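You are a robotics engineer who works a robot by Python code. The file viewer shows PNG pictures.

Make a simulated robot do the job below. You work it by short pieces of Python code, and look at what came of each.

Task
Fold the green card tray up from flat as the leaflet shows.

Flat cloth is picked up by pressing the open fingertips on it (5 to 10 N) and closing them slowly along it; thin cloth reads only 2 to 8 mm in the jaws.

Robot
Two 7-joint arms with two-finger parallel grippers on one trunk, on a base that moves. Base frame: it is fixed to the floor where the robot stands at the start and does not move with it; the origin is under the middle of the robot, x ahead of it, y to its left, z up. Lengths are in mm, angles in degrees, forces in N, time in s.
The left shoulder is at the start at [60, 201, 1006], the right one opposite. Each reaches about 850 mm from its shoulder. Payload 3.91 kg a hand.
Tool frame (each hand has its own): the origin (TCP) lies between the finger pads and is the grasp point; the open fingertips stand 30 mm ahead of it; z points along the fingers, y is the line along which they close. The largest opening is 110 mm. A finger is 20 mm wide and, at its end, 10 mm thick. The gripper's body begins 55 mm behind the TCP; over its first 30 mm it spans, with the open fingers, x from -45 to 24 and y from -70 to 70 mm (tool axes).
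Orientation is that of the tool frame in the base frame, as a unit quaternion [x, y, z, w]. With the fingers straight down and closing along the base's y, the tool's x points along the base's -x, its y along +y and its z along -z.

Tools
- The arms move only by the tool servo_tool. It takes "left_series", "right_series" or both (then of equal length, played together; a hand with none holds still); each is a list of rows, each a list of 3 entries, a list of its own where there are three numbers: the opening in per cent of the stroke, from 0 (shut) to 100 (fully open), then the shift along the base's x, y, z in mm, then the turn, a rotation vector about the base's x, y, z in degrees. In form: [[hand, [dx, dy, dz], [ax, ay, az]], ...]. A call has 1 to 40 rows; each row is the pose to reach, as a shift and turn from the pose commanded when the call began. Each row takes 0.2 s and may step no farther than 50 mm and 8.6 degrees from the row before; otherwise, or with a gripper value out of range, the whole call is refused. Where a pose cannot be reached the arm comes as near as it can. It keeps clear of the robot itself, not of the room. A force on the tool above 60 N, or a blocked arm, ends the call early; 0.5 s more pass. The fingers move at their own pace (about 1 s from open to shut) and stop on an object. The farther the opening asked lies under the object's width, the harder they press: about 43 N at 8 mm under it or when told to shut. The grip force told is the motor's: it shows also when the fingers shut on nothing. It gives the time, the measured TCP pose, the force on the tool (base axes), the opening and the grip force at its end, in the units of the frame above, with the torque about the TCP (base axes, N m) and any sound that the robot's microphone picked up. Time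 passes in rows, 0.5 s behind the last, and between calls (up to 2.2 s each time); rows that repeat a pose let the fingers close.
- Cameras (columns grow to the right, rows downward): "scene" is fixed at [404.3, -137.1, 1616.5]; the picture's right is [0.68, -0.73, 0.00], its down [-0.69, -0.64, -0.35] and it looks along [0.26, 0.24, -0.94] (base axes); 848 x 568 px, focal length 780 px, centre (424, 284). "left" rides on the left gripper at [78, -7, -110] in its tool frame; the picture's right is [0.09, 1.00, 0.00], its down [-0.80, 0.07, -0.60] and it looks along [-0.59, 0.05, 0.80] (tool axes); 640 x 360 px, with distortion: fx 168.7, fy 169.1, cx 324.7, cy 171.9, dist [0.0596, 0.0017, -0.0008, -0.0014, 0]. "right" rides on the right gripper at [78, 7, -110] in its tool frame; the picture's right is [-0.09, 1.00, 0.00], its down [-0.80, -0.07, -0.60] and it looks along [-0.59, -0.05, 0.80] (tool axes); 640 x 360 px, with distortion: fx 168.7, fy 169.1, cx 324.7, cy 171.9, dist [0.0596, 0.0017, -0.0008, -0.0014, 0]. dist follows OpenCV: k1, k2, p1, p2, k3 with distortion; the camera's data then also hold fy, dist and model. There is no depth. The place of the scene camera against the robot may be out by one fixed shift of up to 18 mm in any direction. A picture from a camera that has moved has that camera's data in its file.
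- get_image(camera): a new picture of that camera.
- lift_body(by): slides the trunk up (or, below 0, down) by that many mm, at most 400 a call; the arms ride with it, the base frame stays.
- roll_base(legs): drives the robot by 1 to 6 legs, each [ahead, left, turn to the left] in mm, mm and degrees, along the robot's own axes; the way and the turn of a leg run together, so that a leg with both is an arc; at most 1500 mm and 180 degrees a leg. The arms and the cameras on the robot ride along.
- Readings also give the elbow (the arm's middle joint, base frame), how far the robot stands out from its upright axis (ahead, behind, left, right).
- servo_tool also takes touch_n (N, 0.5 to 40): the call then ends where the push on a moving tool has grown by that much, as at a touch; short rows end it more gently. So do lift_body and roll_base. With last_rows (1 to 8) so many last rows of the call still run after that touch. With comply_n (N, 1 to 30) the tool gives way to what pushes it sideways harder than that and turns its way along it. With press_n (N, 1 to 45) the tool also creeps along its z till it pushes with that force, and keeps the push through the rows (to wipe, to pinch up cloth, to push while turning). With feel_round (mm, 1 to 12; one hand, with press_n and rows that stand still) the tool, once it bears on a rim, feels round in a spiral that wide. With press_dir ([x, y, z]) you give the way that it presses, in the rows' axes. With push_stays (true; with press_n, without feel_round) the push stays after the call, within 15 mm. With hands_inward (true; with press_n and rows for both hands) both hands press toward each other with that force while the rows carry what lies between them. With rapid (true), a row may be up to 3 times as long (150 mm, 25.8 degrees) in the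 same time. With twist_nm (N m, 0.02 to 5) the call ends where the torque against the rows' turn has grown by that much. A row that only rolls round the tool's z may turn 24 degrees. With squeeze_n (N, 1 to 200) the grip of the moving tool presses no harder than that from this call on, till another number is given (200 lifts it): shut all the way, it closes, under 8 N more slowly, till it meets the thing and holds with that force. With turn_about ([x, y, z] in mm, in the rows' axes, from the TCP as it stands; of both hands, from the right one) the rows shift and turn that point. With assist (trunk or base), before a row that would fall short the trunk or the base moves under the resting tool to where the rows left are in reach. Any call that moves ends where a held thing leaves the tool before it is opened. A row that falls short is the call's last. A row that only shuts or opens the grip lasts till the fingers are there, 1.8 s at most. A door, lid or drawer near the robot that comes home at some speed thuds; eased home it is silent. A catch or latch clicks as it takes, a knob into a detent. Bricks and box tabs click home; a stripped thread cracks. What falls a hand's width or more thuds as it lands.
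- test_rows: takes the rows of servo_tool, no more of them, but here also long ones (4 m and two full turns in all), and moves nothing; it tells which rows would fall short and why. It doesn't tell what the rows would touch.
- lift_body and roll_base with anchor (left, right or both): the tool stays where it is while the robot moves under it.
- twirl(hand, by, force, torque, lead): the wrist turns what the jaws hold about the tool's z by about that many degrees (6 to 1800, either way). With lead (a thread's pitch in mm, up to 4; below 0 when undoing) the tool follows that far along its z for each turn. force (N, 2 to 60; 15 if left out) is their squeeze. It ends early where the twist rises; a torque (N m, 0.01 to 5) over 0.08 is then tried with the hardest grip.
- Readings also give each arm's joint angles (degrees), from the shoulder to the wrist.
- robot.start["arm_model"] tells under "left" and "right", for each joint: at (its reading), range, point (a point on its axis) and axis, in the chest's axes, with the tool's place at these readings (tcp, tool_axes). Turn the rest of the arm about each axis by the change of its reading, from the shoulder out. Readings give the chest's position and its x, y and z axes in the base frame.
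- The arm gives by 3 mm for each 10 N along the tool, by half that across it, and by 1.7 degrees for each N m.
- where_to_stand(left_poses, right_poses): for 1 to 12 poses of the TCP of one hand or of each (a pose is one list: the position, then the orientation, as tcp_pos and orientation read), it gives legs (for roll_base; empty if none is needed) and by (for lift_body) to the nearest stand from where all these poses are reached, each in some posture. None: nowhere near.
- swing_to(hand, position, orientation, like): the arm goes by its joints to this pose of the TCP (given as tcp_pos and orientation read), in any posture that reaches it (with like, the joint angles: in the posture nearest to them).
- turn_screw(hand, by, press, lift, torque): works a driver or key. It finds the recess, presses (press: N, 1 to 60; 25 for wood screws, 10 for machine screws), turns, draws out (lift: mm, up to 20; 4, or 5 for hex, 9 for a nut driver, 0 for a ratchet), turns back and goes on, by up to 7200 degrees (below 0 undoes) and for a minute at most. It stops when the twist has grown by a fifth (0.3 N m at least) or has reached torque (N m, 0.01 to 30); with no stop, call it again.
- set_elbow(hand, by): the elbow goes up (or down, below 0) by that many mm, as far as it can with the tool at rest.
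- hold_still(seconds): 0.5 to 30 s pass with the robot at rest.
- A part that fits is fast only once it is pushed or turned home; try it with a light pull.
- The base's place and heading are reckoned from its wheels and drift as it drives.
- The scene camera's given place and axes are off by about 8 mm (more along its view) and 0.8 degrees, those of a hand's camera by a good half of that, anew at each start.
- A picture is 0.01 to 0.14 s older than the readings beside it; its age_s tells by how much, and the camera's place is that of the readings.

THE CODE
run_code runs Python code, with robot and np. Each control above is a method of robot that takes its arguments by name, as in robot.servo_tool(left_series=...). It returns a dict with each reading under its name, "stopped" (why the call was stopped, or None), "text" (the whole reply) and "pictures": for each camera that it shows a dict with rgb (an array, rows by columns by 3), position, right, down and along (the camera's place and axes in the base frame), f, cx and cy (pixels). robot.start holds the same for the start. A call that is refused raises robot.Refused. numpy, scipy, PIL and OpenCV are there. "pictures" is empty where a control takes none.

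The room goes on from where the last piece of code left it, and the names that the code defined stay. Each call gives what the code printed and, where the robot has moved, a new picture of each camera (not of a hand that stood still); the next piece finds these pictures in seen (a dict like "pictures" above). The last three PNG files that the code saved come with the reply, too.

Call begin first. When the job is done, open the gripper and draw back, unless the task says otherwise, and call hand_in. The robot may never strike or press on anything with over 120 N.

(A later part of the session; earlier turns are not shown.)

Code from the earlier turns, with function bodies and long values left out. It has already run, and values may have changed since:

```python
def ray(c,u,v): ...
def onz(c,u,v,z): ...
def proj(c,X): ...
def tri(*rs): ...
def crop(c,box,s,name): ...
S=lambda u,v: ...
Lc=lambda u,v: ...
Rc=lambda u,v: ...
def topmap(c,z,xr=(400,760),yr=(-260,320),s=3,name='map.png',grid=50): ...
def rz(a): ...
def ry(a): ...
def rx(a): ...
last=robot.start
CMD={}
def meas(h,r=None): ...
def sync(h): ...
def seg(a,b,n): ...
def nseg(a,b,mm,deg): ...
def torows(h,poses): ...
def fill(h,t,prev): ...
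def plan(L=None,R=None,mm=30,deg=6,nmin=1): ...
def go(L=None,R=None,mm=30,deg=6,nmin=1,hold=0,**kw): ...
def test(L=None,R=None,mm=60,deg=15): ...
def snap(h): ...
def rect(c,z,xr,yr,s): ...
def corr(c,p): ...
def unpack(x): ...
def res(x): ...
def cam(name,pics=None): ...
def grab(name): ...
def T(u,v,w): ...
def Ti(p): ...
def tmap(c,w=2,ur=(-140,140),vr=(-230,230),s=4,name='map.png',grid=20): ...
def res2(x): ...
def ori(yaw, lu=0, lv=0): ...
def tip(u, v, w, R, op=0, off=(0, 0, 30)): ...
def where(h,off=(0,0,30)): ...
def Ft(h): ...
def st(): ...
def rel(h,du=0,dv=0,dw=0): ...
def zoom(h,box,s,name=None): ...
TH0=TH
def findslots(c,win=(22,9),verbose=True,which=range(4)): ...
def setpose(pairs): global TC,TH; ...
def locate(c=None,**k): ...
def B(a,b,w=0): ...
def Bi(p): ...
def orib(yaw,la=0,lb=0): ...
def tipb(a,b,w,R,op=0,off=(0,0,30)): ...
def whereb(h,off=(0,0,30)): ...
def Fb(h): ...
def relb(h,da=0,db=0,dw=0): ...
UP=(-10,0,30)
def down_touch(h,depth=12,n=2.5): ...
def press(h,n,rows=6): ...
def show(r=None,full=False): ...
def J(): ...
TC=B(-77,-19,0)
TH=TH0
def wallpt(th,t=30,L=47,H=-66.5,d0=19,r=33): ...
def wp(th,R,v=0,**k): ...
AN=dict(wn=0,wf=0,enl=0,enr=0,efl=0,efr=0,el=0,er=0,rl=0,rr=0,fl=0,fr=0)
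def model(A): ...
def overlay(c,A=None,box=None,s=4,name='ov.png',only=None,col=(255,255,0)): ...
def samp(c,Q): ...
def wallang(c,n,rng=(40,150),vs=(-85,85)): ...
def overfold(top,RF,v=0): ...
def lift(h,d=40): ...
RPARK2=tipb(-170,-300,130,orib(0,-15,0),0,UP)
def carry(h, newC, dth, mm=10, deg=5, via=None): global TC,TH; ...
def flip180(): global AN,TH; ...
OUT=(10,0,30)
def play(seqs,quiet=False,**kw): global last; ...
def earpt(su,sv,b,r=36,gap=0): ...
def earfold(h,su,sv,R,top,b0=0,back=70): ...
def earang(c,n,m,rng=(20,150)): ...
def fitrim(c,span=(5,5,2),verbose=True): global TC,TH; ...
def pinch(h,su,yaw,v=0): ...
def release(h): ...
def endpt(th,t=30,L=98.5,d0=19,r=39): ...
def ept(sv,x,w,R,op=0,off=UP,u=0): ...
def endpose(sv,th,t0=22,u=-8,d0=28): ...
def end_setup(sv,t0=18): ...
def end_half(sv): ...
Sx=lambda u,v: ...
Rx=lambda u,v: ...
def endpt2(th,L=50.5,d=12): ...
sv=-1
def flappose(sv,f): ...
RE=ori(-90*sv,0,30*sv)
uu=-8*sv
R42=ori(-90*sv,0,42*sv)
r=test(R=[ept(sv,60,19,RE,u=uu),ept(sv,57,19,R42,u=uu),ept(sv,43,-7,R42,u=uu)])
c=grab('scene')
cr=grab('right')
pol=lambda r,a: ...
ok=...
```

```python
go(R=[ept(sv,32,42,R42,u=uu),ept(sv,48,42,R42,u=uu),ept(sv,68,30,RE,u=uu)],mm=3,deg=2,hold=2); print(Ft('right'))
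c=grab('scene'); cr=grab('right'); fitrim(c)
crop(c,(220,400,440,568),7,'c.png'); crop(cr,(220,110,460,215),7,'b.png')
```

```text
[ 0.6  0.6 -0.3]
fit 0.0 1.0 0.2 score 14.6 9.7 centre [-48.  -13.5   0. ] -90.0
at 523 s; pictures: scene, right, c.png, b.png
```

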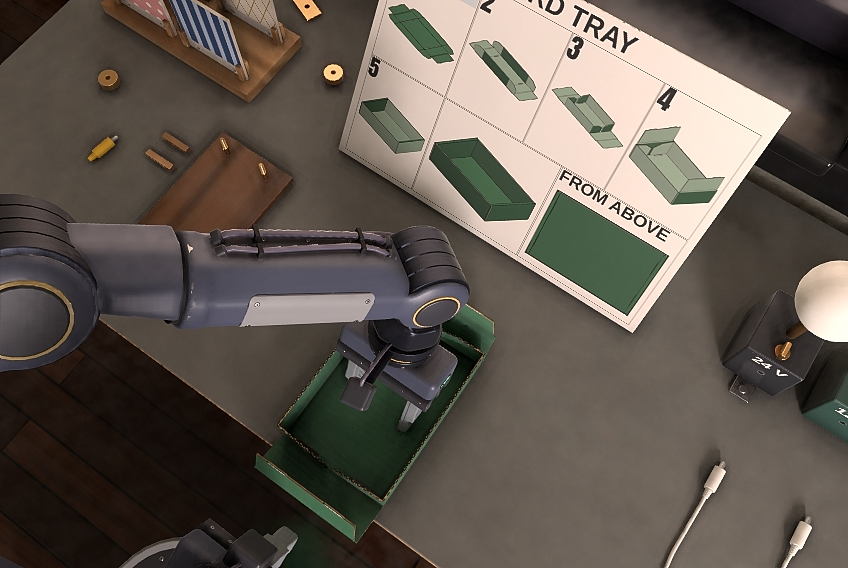

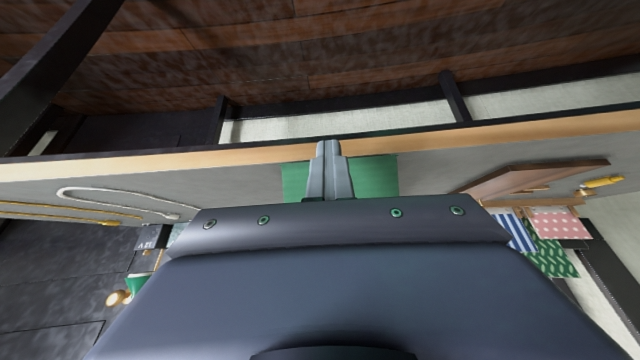

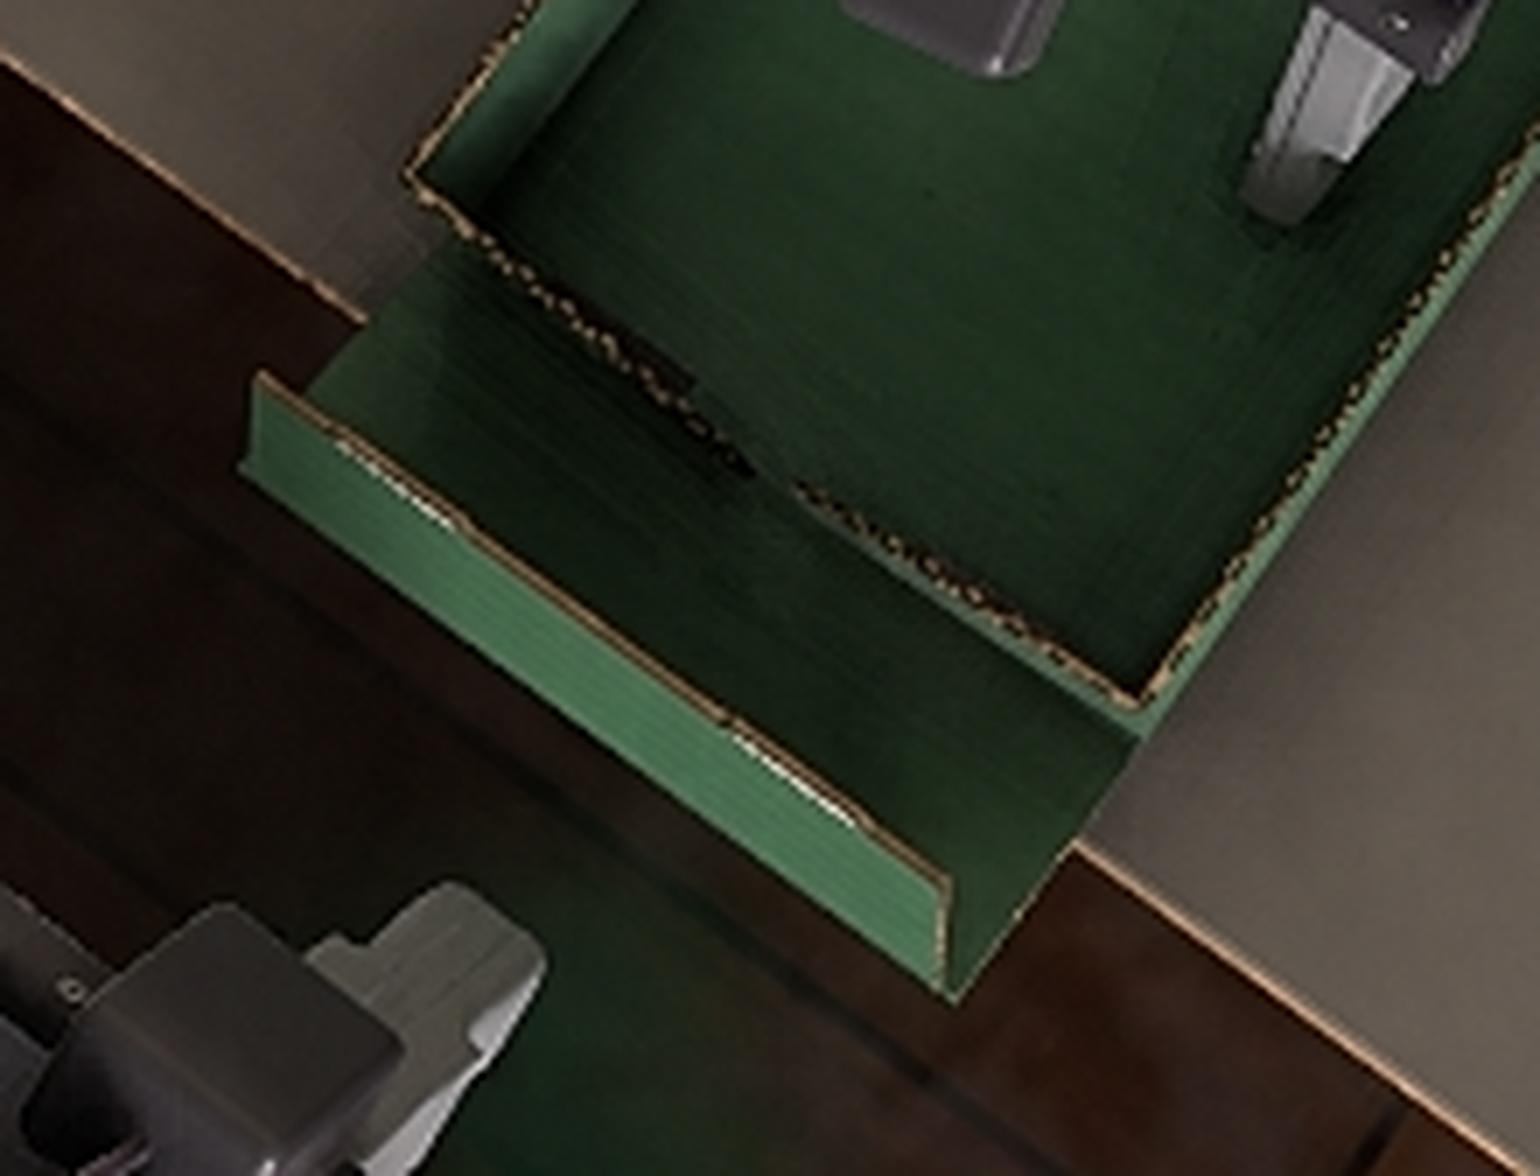

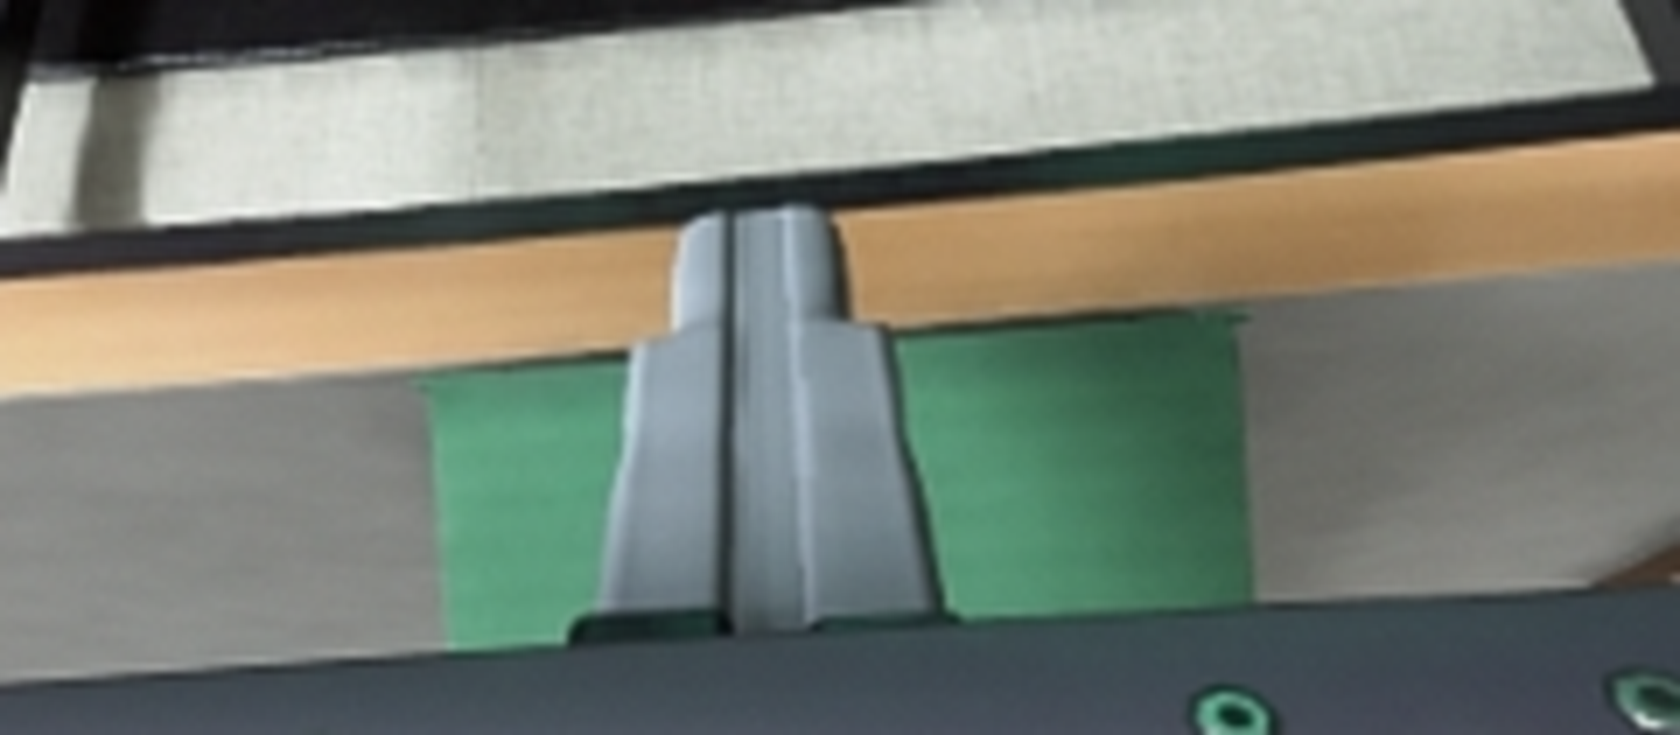

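```python
Sx=lambda u,v:(220+u/7-.5,400+v/7-.5); Rx=lambda u,v:(220+u/7-.5,110+v/7-.5)
for n,a,b in [('E+',Sx(238,468),Rx(1250,318)),('E-',Sx(955,1005),Rx(418,385))]:
    Xp,e=tri(ray(c,*a),ray(cr,*b)); print(n,Ti(Xp)-[0,96*sv,0],e)
go(R=[ept(sv,60,0,RE,u=uu),ept(sv,49,-2,RE,u=uu)],mm=4,hold=1); print(Ft('right'))
for th in (15,30,45,60,75,85,90,93,96,99):
    go(R=([ept(sv,*endpt2(th-7),RE,u=uu)] if 20<th<80 else [])+[ept(sv,*endpt2(th),RE,u=uu)],mm=2.5,hold=2); print(th,where('right',UP)-[0,96*sv,0],Ft('right'))
    if np.linalg.norm(Ft('right'))>(5 if th<80 else 3.5): break
```

```text
E+ [-66.1 -44.8  21.3] [1.2, 1.2]
E- [ 67.4 -45.4  20.9] [0.1, 0.1]
[-0.7 -0.6  0.3]
15 [  8.1 -41.9   2.6] [-0.3  0.6  0.8]
30 [  7.5 -38.   16.2] [ 0.8 -1.6 -0.2]
45 [  8.  -32.4  24.5] [-0.4 -1.1 -0.5]
60 [  6.7 -20.9  33.7] [-0.9 -0.7 -0.9]
75 [  7.9 -10.7  38.6] [-0.4 -1.5 -1. ]
85 [ 8.2 -2.9 40.7] [ 0.8 -0.8  0.4]
90 [ 8.2 -1.7 39.2] [ 0.8 -1.1 -0.5]
93 [ 8.4 -1.2 40. ] [ 0.  -0.4  0.3]
96 [ 8.2  1.9 39.3] [ 0.3 -0.6 -0.5]
99 [ 7.3  2.3 38.8] [ 0.2 -6.1  1.1]
at 538 s; pictures: scene, right
```

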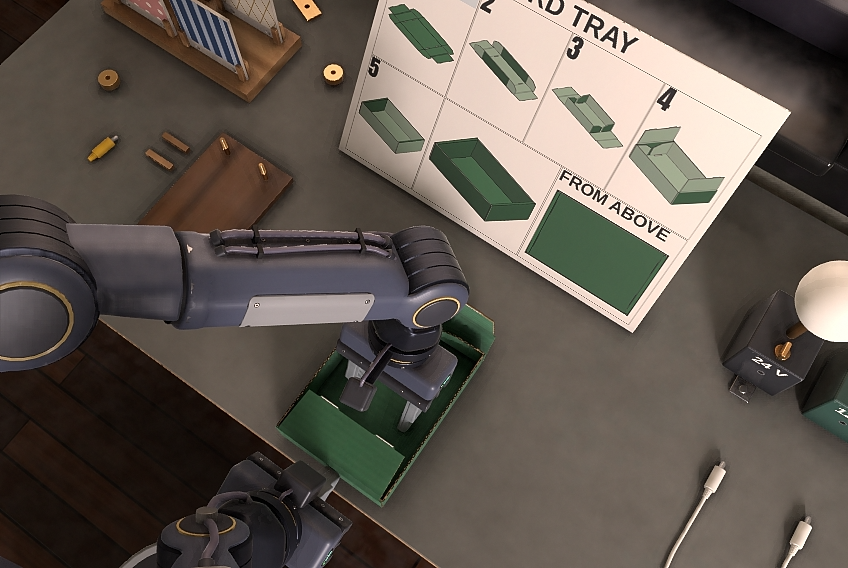

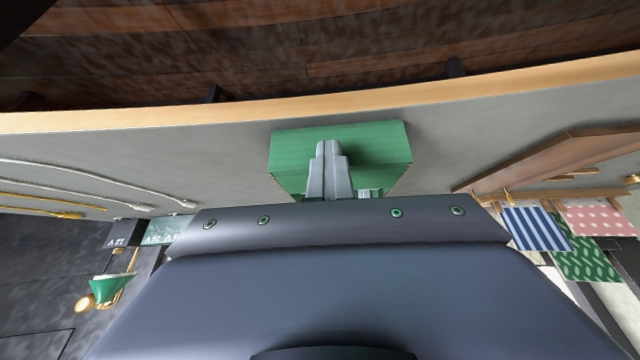

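```python
go(R=[ept(sv,*endpt2(t),RE,u=uu) for t in (85,72,60)]+[ept(sv,45,25,RE,u=uu),ept(sv,62,30,RE,u=uu)],mm=3,hold=1)
go(R=[ept(sv,70,70,ori(-90*sv,0,22*sv),u=-60*sv),RPARK2])
lift('left',110)
go(L=tipb(-60,140,150,orib(0),30))
AN.update(er=63,rr=40,fr=40)
c=grab('scene'); fitrim(c); overlay(c,s=3,name='c.png')
# tray u-axis points to -b now; pinch the right-hand wall (su=+1) with table yaw 0, then turn by -90
g=tip(67.5,0,20,ori(90),30); newC=B(-20,-10)
test(L=[tip(67.5,0,130,ori(90),30),g]+[(TC+(newC-TC)*a/90+rz(-a)@(g[0]-TC),rz(-a)@g[1],0) for a in (45,90)])
```

```text
fit 0.0 -1.0 0.2 score 16.1 7.1 centre [-49.  -13.5   0. ] -89.8
every row is in reach
at 552 s; pictures: scene, right, left, c.png
```

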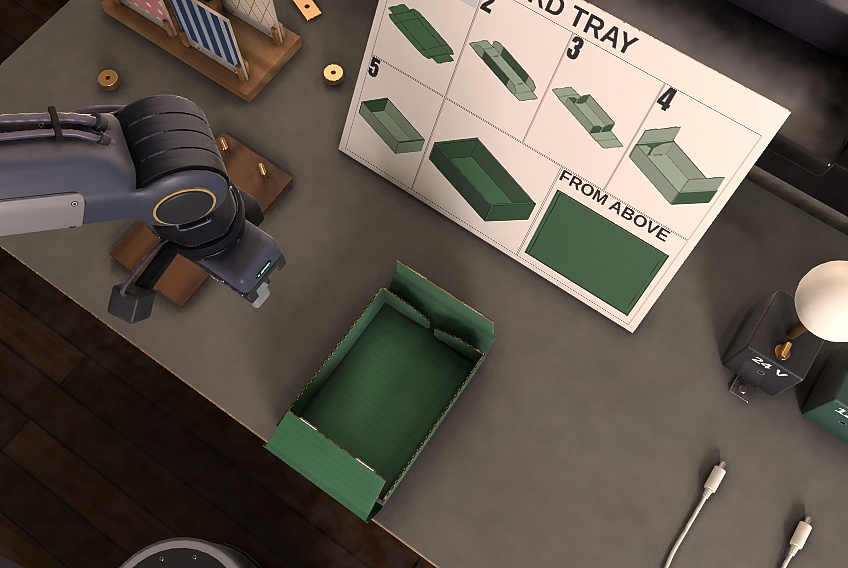

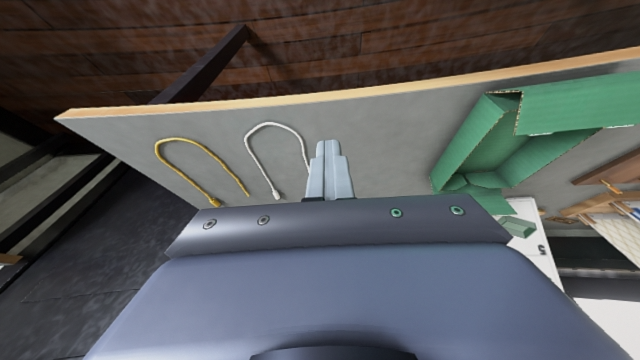

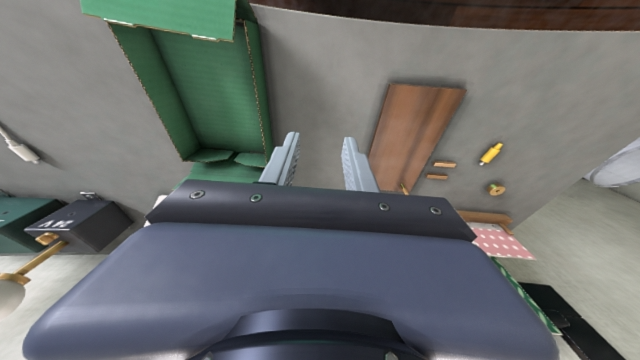

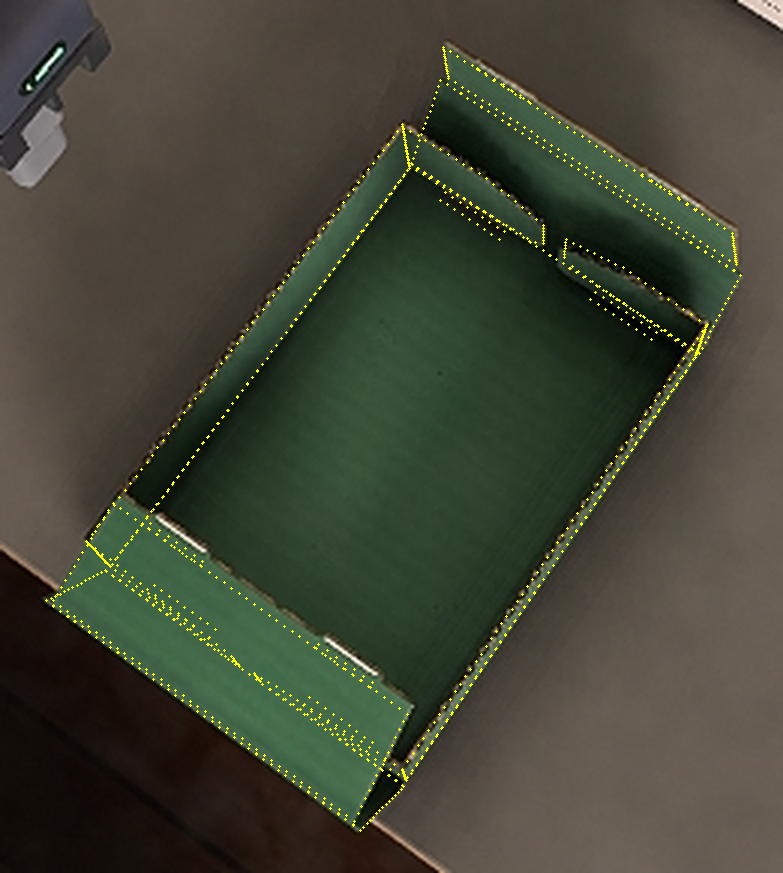

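```python
go(L=tip(67.5,0,130,ori(90),30))
pinch('left',1,90)
carry('left',B(-20,-10),TH0-180-TH)
release('left'); lift('left',50)
go(L=tipb(-80,290,170,orib(-45),30))
TH+=360; flip180(); print(TH,AN)
c=grab('scene'); fitrim(c); overlay(c,s=4,name='c.png')
```

```text
pinch 1.7 [ 0.1 -0.5 -0.6]
carried None 1.7 [-0.1  0.3  0.6]
7.675420886865226 {'wn': 89, 'wf': 89, 'enl': 88, 'enr': 88, 'efl': 88, 'efr': 88, 'el': 63, 'er': 63, 'rl': 40, 'rr': 17, 'fl': 40, 'fr': 17}
fit -1.5 -3.0 -0.2 score 10.8 7.6 centre [-21.5 -13.    0. ] -0.2
at 575 s; pictures: scene, left, c.png
```

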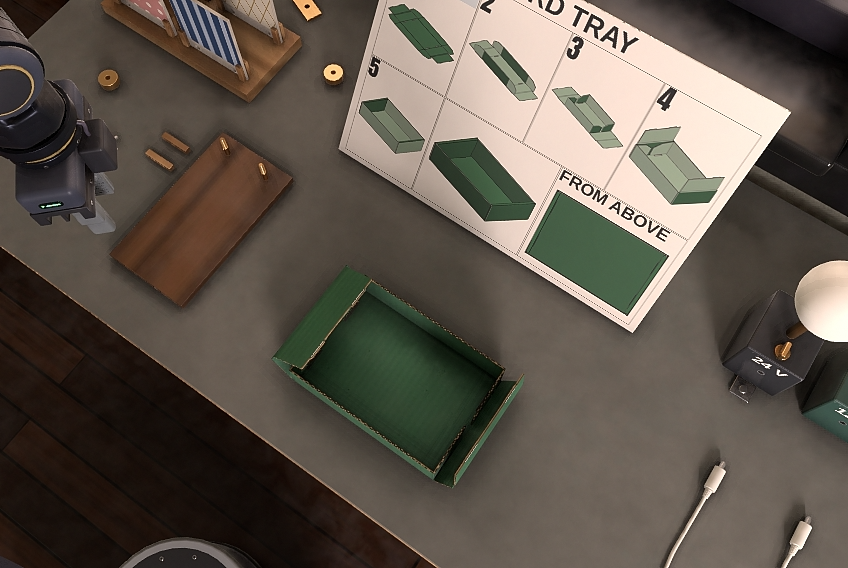

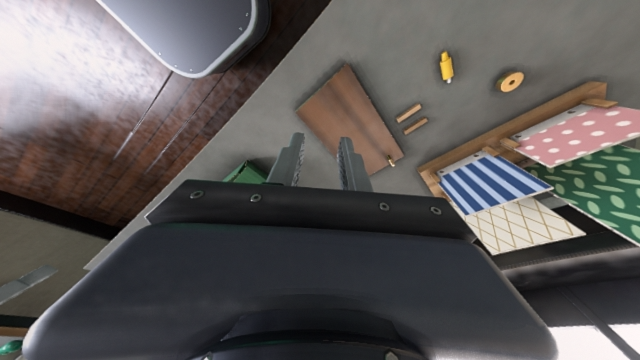

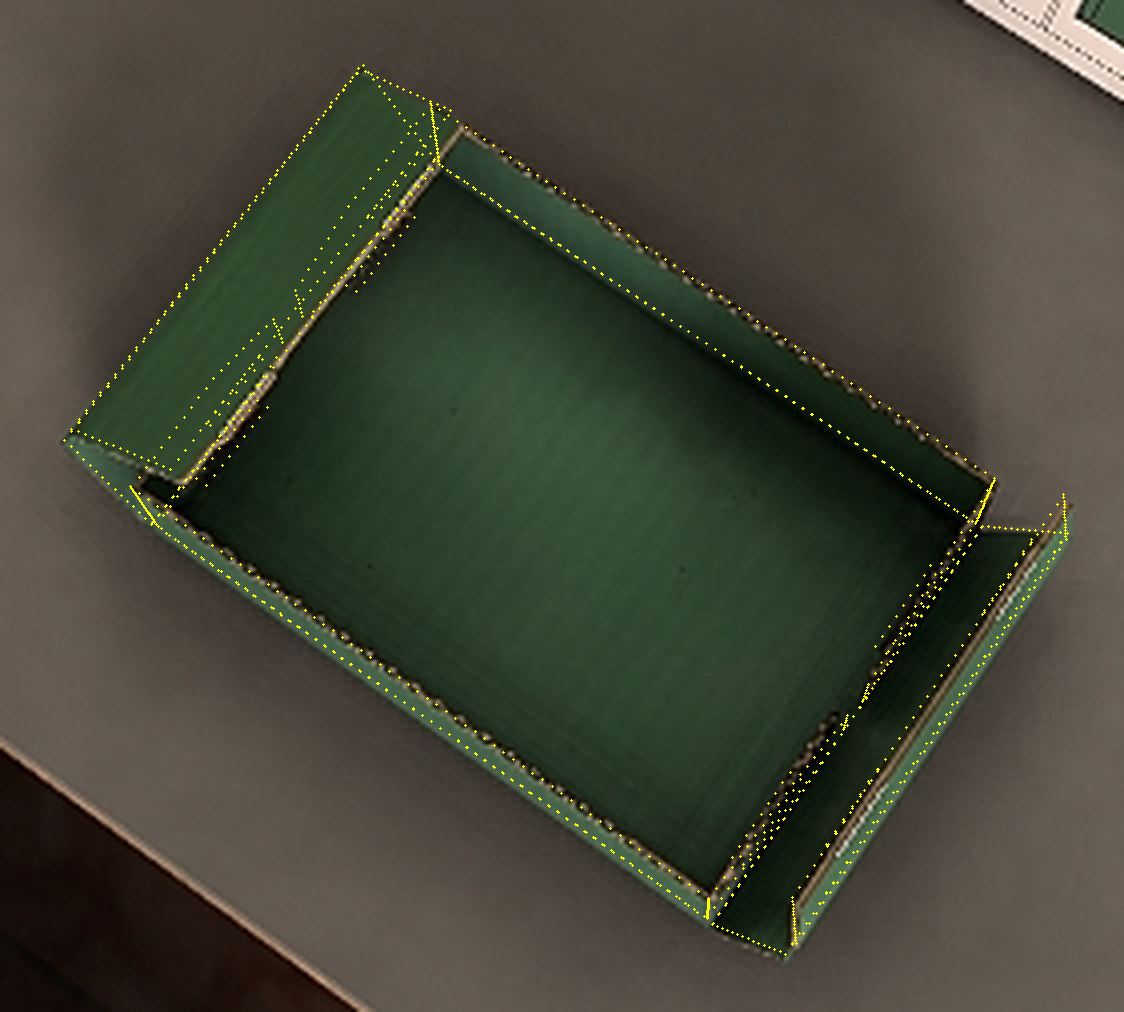

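```python
def jaw(sv,Oc,op,t,u=0):
    tt=np.radians(t); M=np.array(Oc)+op/2*np.array([-np.cos(tt),np.sin(tt)])
    return tip(u,sv*(96+M[0]),M[1],ori(0,0,t*sv),op)
def Oat(th,r=19):
    a=np.radians(th); return np.array([r*np.cos(a)+.8*np.sin(a),.8+r*np.sin(a)-.8*np.cos(a)])
def rollstate(phi,Oc,r=30):
    rr=np.radians((180-phi)/2); p=np.radians(phi)
    H=np.array([-4.3*np.sin(rr),48.8+4.3*np.cos(rr)])
    Pp=H+r*np.array([-np.sin(p),-np.cos(p)])+.8*np.array([-np.cos(p),np.sin(p)])
    d=Pp-Oc; return np.linalg.norm(d),np.degrees(np.arctan2(d[1],-d[0]))
for ph in (110,100,90,75,60,45,30,18,8,0): print(ph,np.array(rollstate(ph,Oat(90))))
sv=1
RH2=ori(90,0,-8)
pre=Oat(58)+60*np.array([np.sin(np.radians(48)),np.cos(np.radians(48))])
Lw=[tip(0,170,150,ori(0,0,25),80),jaw(sv,pre,82,48),jaw(sv,Oat(56),82,48),jaw(sv,Oat(90),82,48)]+[jaw(sv,Oat(90),*rollstate(ph,Oat(90))) for ph in (90,45,0)]
Rw=[tip(-30,-130,150,ori(50),60,OUT),tip(0,-48,120,RH2,60,OUT),tip(0,-48,2,RH2,60,OUT)]
test(L=Lw,R=Rw)
```

```text
110 [53.6 54.4]
100 [50.5 49.3]
90 [47.2 44.1]
75 [41.5 36.4]
60 [35.2 28.6]
45 [28.4 20.6]
30 [21.1 12.4]
18 [15.1  5.3]
8 [10.1 -1.7]
0 [ 6.  -9.6]
every row is in reach
at 575 s; pictures: scene
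```

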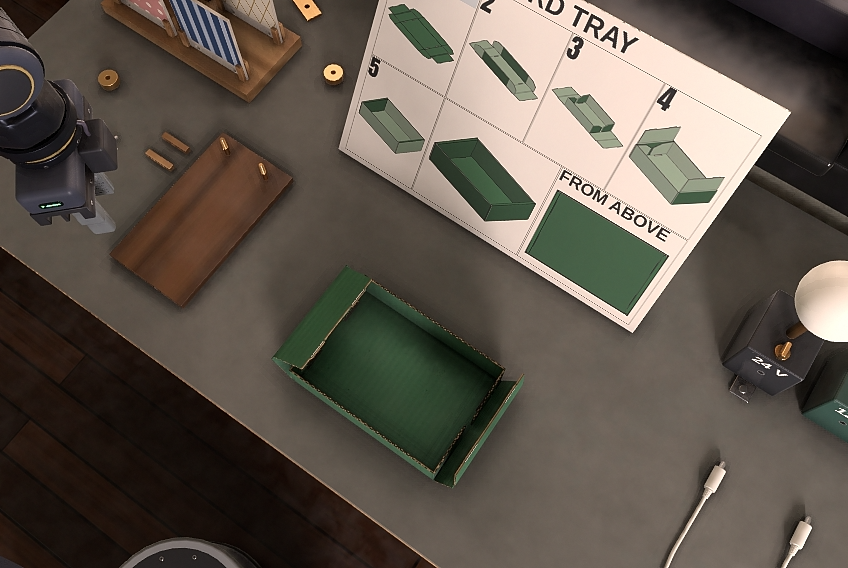

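```python
go(R=Rw[:2]); go(R=tip(0,-48,7,RH2,60,OUT),mm=10); down_touch('right'); press('right',14)
go(L=Lw[:2]); go(L=Lw[2],mm=6,hold=2); print(Ft('left')); J()
def lookend(h,A,sv,name='a.png'):
    m='l' if sv>0 else 'r'
    overlay(grab(h),{k+m:v for k,v in zip('erf',A)},box=(180,40,470,210),s=5,name=name,only=['e'+m,'r'+m,'f'+m,'wn'])
lookend('left',(63,40,40),1)
```

```text
stopped: stopped in row 9 (right hand): the force on the tool changed by as muc
right press [-1.9 -2.8 14.9]
[0.2 0.4 0.4]
JL [ 28.  53.  28.  88.  10.  42. -12.] JR [ -0.  66.  28.  72. -45.  59. -55.]
at 592 s; pictures: scene, right, left, a.png
```

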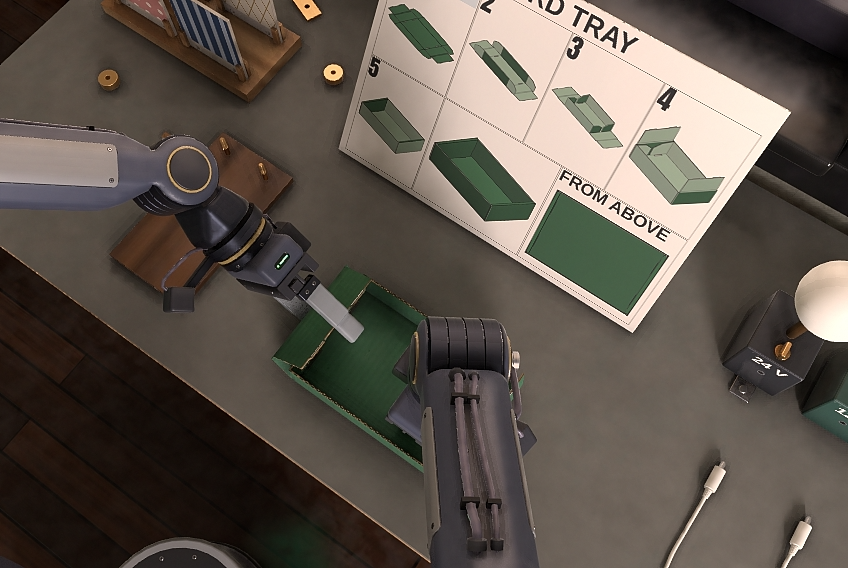

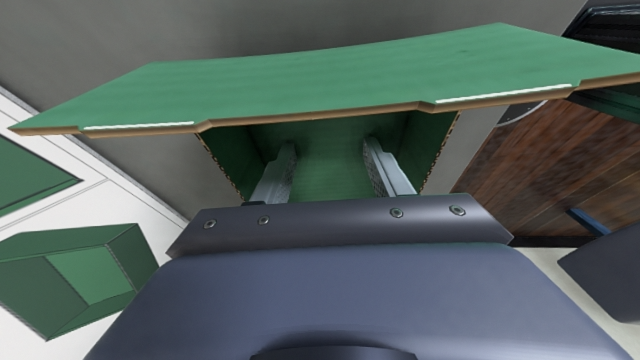

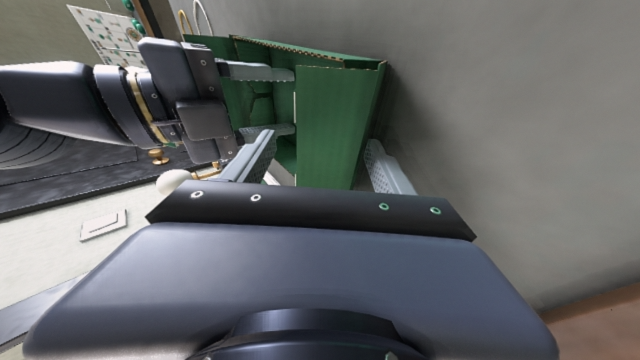

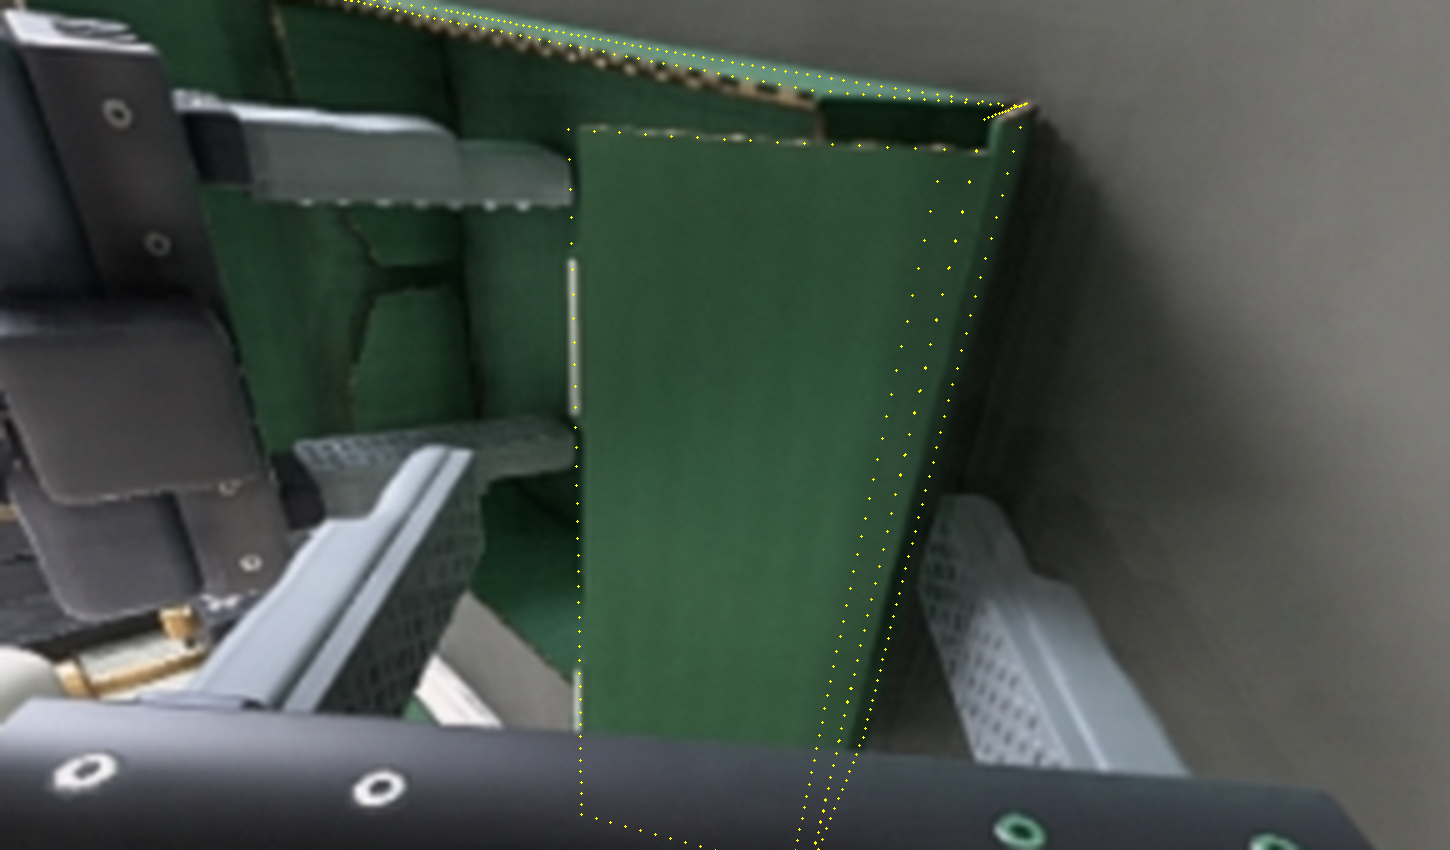

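```python
def Opos(h,sv):
    op=last[h+'_opening']; q=where(h,(0,sv*op/2,30)); return np.array([sv*q[1]-96,q[2]])
for th in (66,76,84,90):
    go(L=jaw(sv,Oat(th),82,48),mm=1.5,hold=3); print(th,Opos('left',sv),Ft('left'))
lookend('left',(90,40,40),1)
```

```text
66 [ 8.3 18.2] [-0.4  0.2  0. ]
76 [ 5.8 21.5] [ 0.3  1.2 -0.1]
84 [ 3.1 21. ] [-0.8  1.2 -0.5]
90 [ 0.3 20.1] [-0.6  1.5 -1.3]
at 596 s; pictures: scene, left, a.png
```

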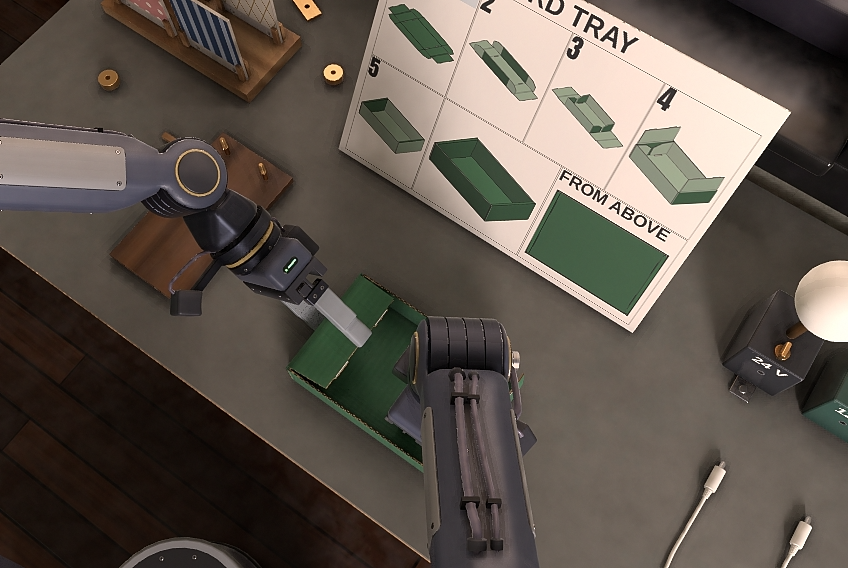

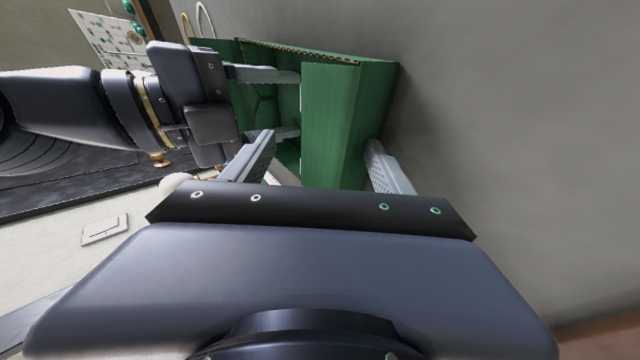

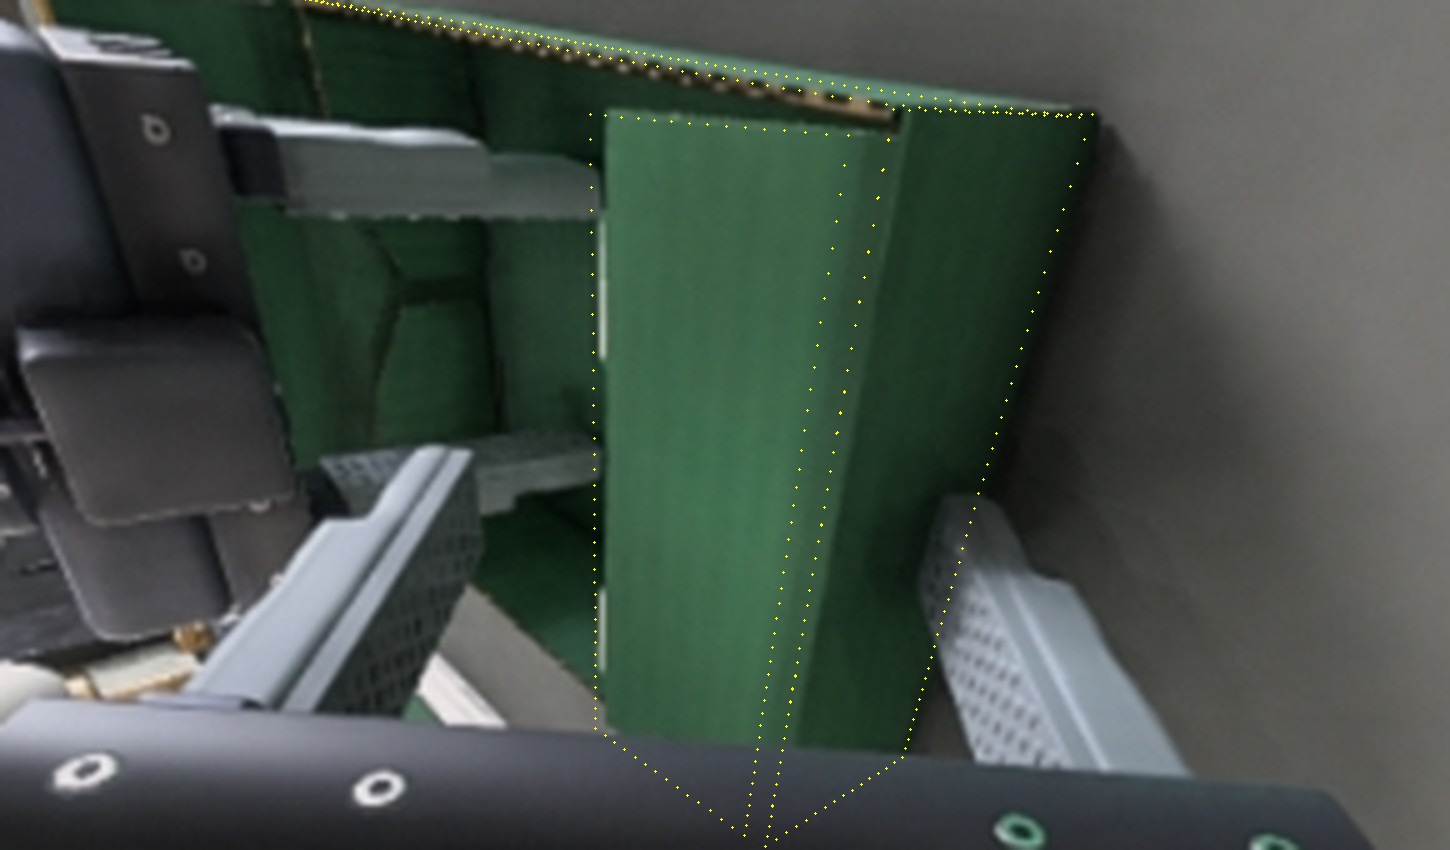

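```python
dx=np.array([-0.9,0]); Oc=Oat(90)
go(L=jaw(sv,Oc+dx,82,48),mm=1,hold=3); print(Opos('left',sv),Ft('left'))
def jawstep(h,sv,Oc,op,t,n=4,hold=2,**kw):
    # interpolate in (opening, tilt) about the outer pad's corner
    p,R,o=CMD[h]; y=rz(TH).T@R[:,1]; t0=np.degrees(np.arctan2(-y[2]*sv,y[1])); op0=o*1.1
    seq=[list(jaw(sv,Oc,op0+(op-op0)*k/n,t0+(t-t0)*k/n)) for k in range(1,n+1)]
    play({h:seq+[seq[-1]]*hold},**kw)
    print('op',last[h+'_opening'],'t',round(t,1),'O',Opos(h,sv),'F',Ft(h),'gf',last[h+'_grip_force'])
jawstep('left',sv,Oc+dx,58,52,n=8)
for ph in (100,86,72,56):
    jawstep('left',sv,Oc+dx,*rollstate(ph,Oc),n=5)
    if np.linalg.norm(Ft('left'))>10: break
lookend('left',(90,62,62),1)
```

```text
[ 0.3 20. ] [ 0.6  1.1 -0.3]
op 58.3 t 52 O [ 1.2 21.4] F [0.2 1.8 1.2] gf 0.5
op 52.9 t 49.3 O [ 2. 18.] F [0.8 2.  0.3] gf 0.8
op 45.9 t 42.1 O [ 0.4 20.5] F [-0.6  0.3  0.6] gf 0.8
op 40.6 t 34.8 O [-0.2 20.8] F [0.3 0.7 0.7] gf 0.1
op 36.3 t 26.5 O [ 0.  17.8] F [1.  0.5 1. ] gf 0.2
at 607 s; pictures: scene, left, a.png
```

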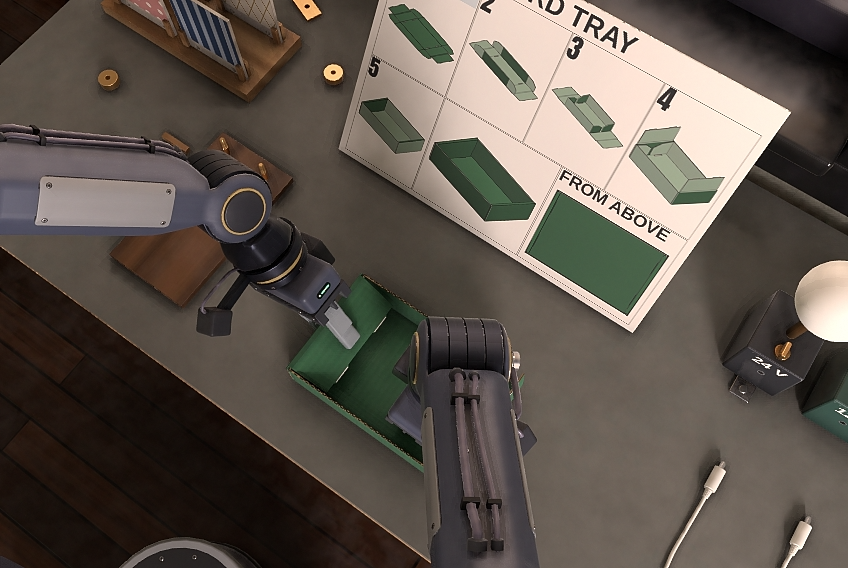

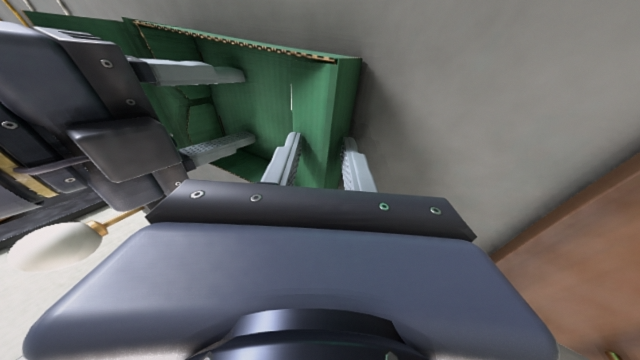

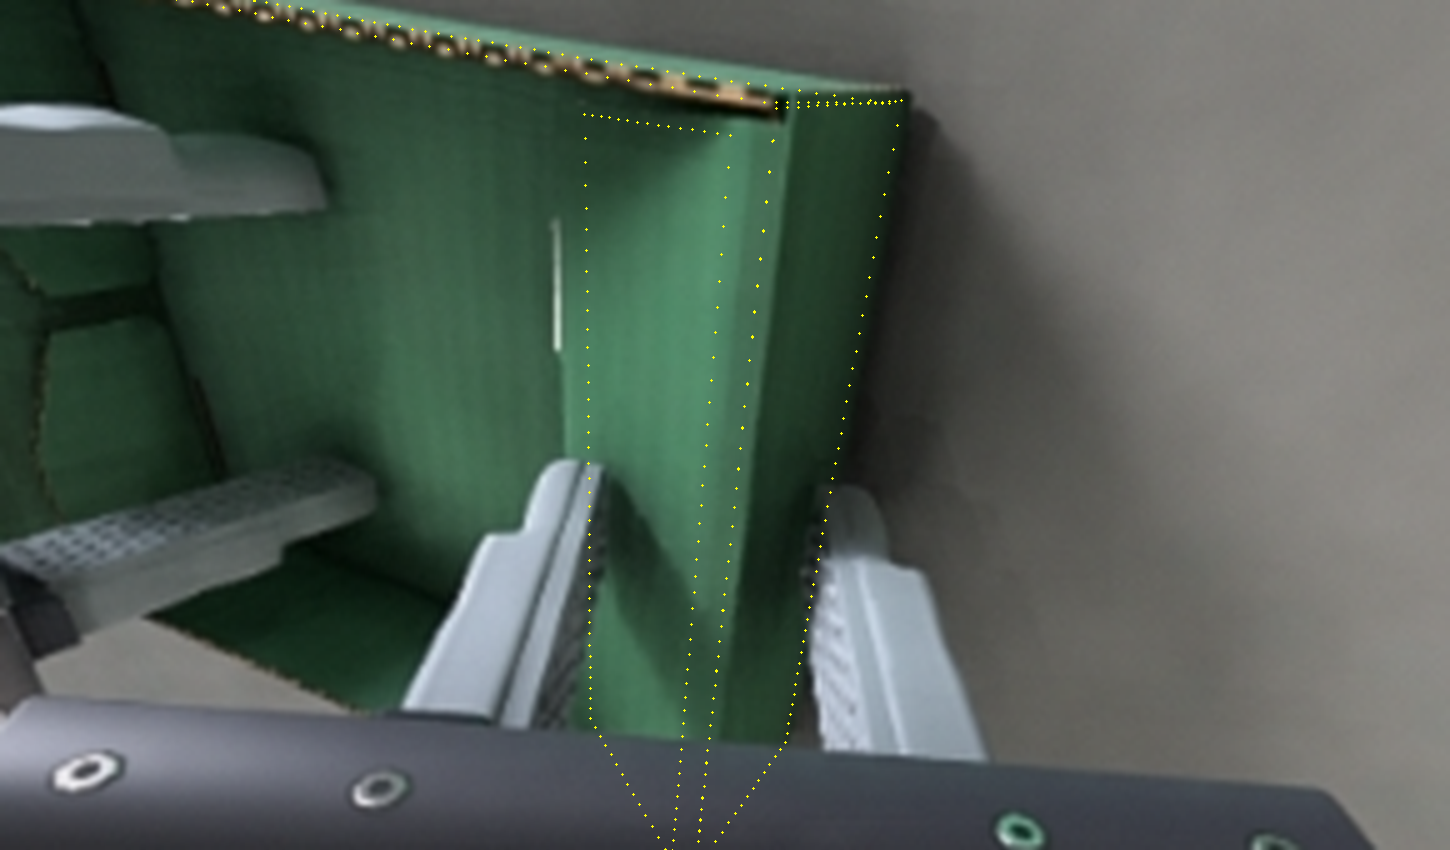

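```python
for ph in (42,28,15):
    op,t=rollstate(ph,Oc); jawstep('left',sv,Oc+dx,op,max(t,2),n=5)
    if np.linalg.norm(Ft('left'))>10: break
lookend('left',(90,82,82),1); crop(grab('scene'),(260,250,440,410),7,'c.png')
```

```text
op 27.1 t 19.0 O [ 0.7 19.1] F [-0.5  2.   0. ] gf 2.2
  stopped: stopped in row 6 (left hand): the held thing left the tool; the comman
op 20.0 t 11.2 O [-0.5 19.2] F [1.  1.7 0.1] gf 3.3
op 15.3 t 3.3 O [-0.1 21.2] F [-0.4 -1.6  1.8] gf 5.7
at 612 s; pictures: scene, left, a.png, c.png
```

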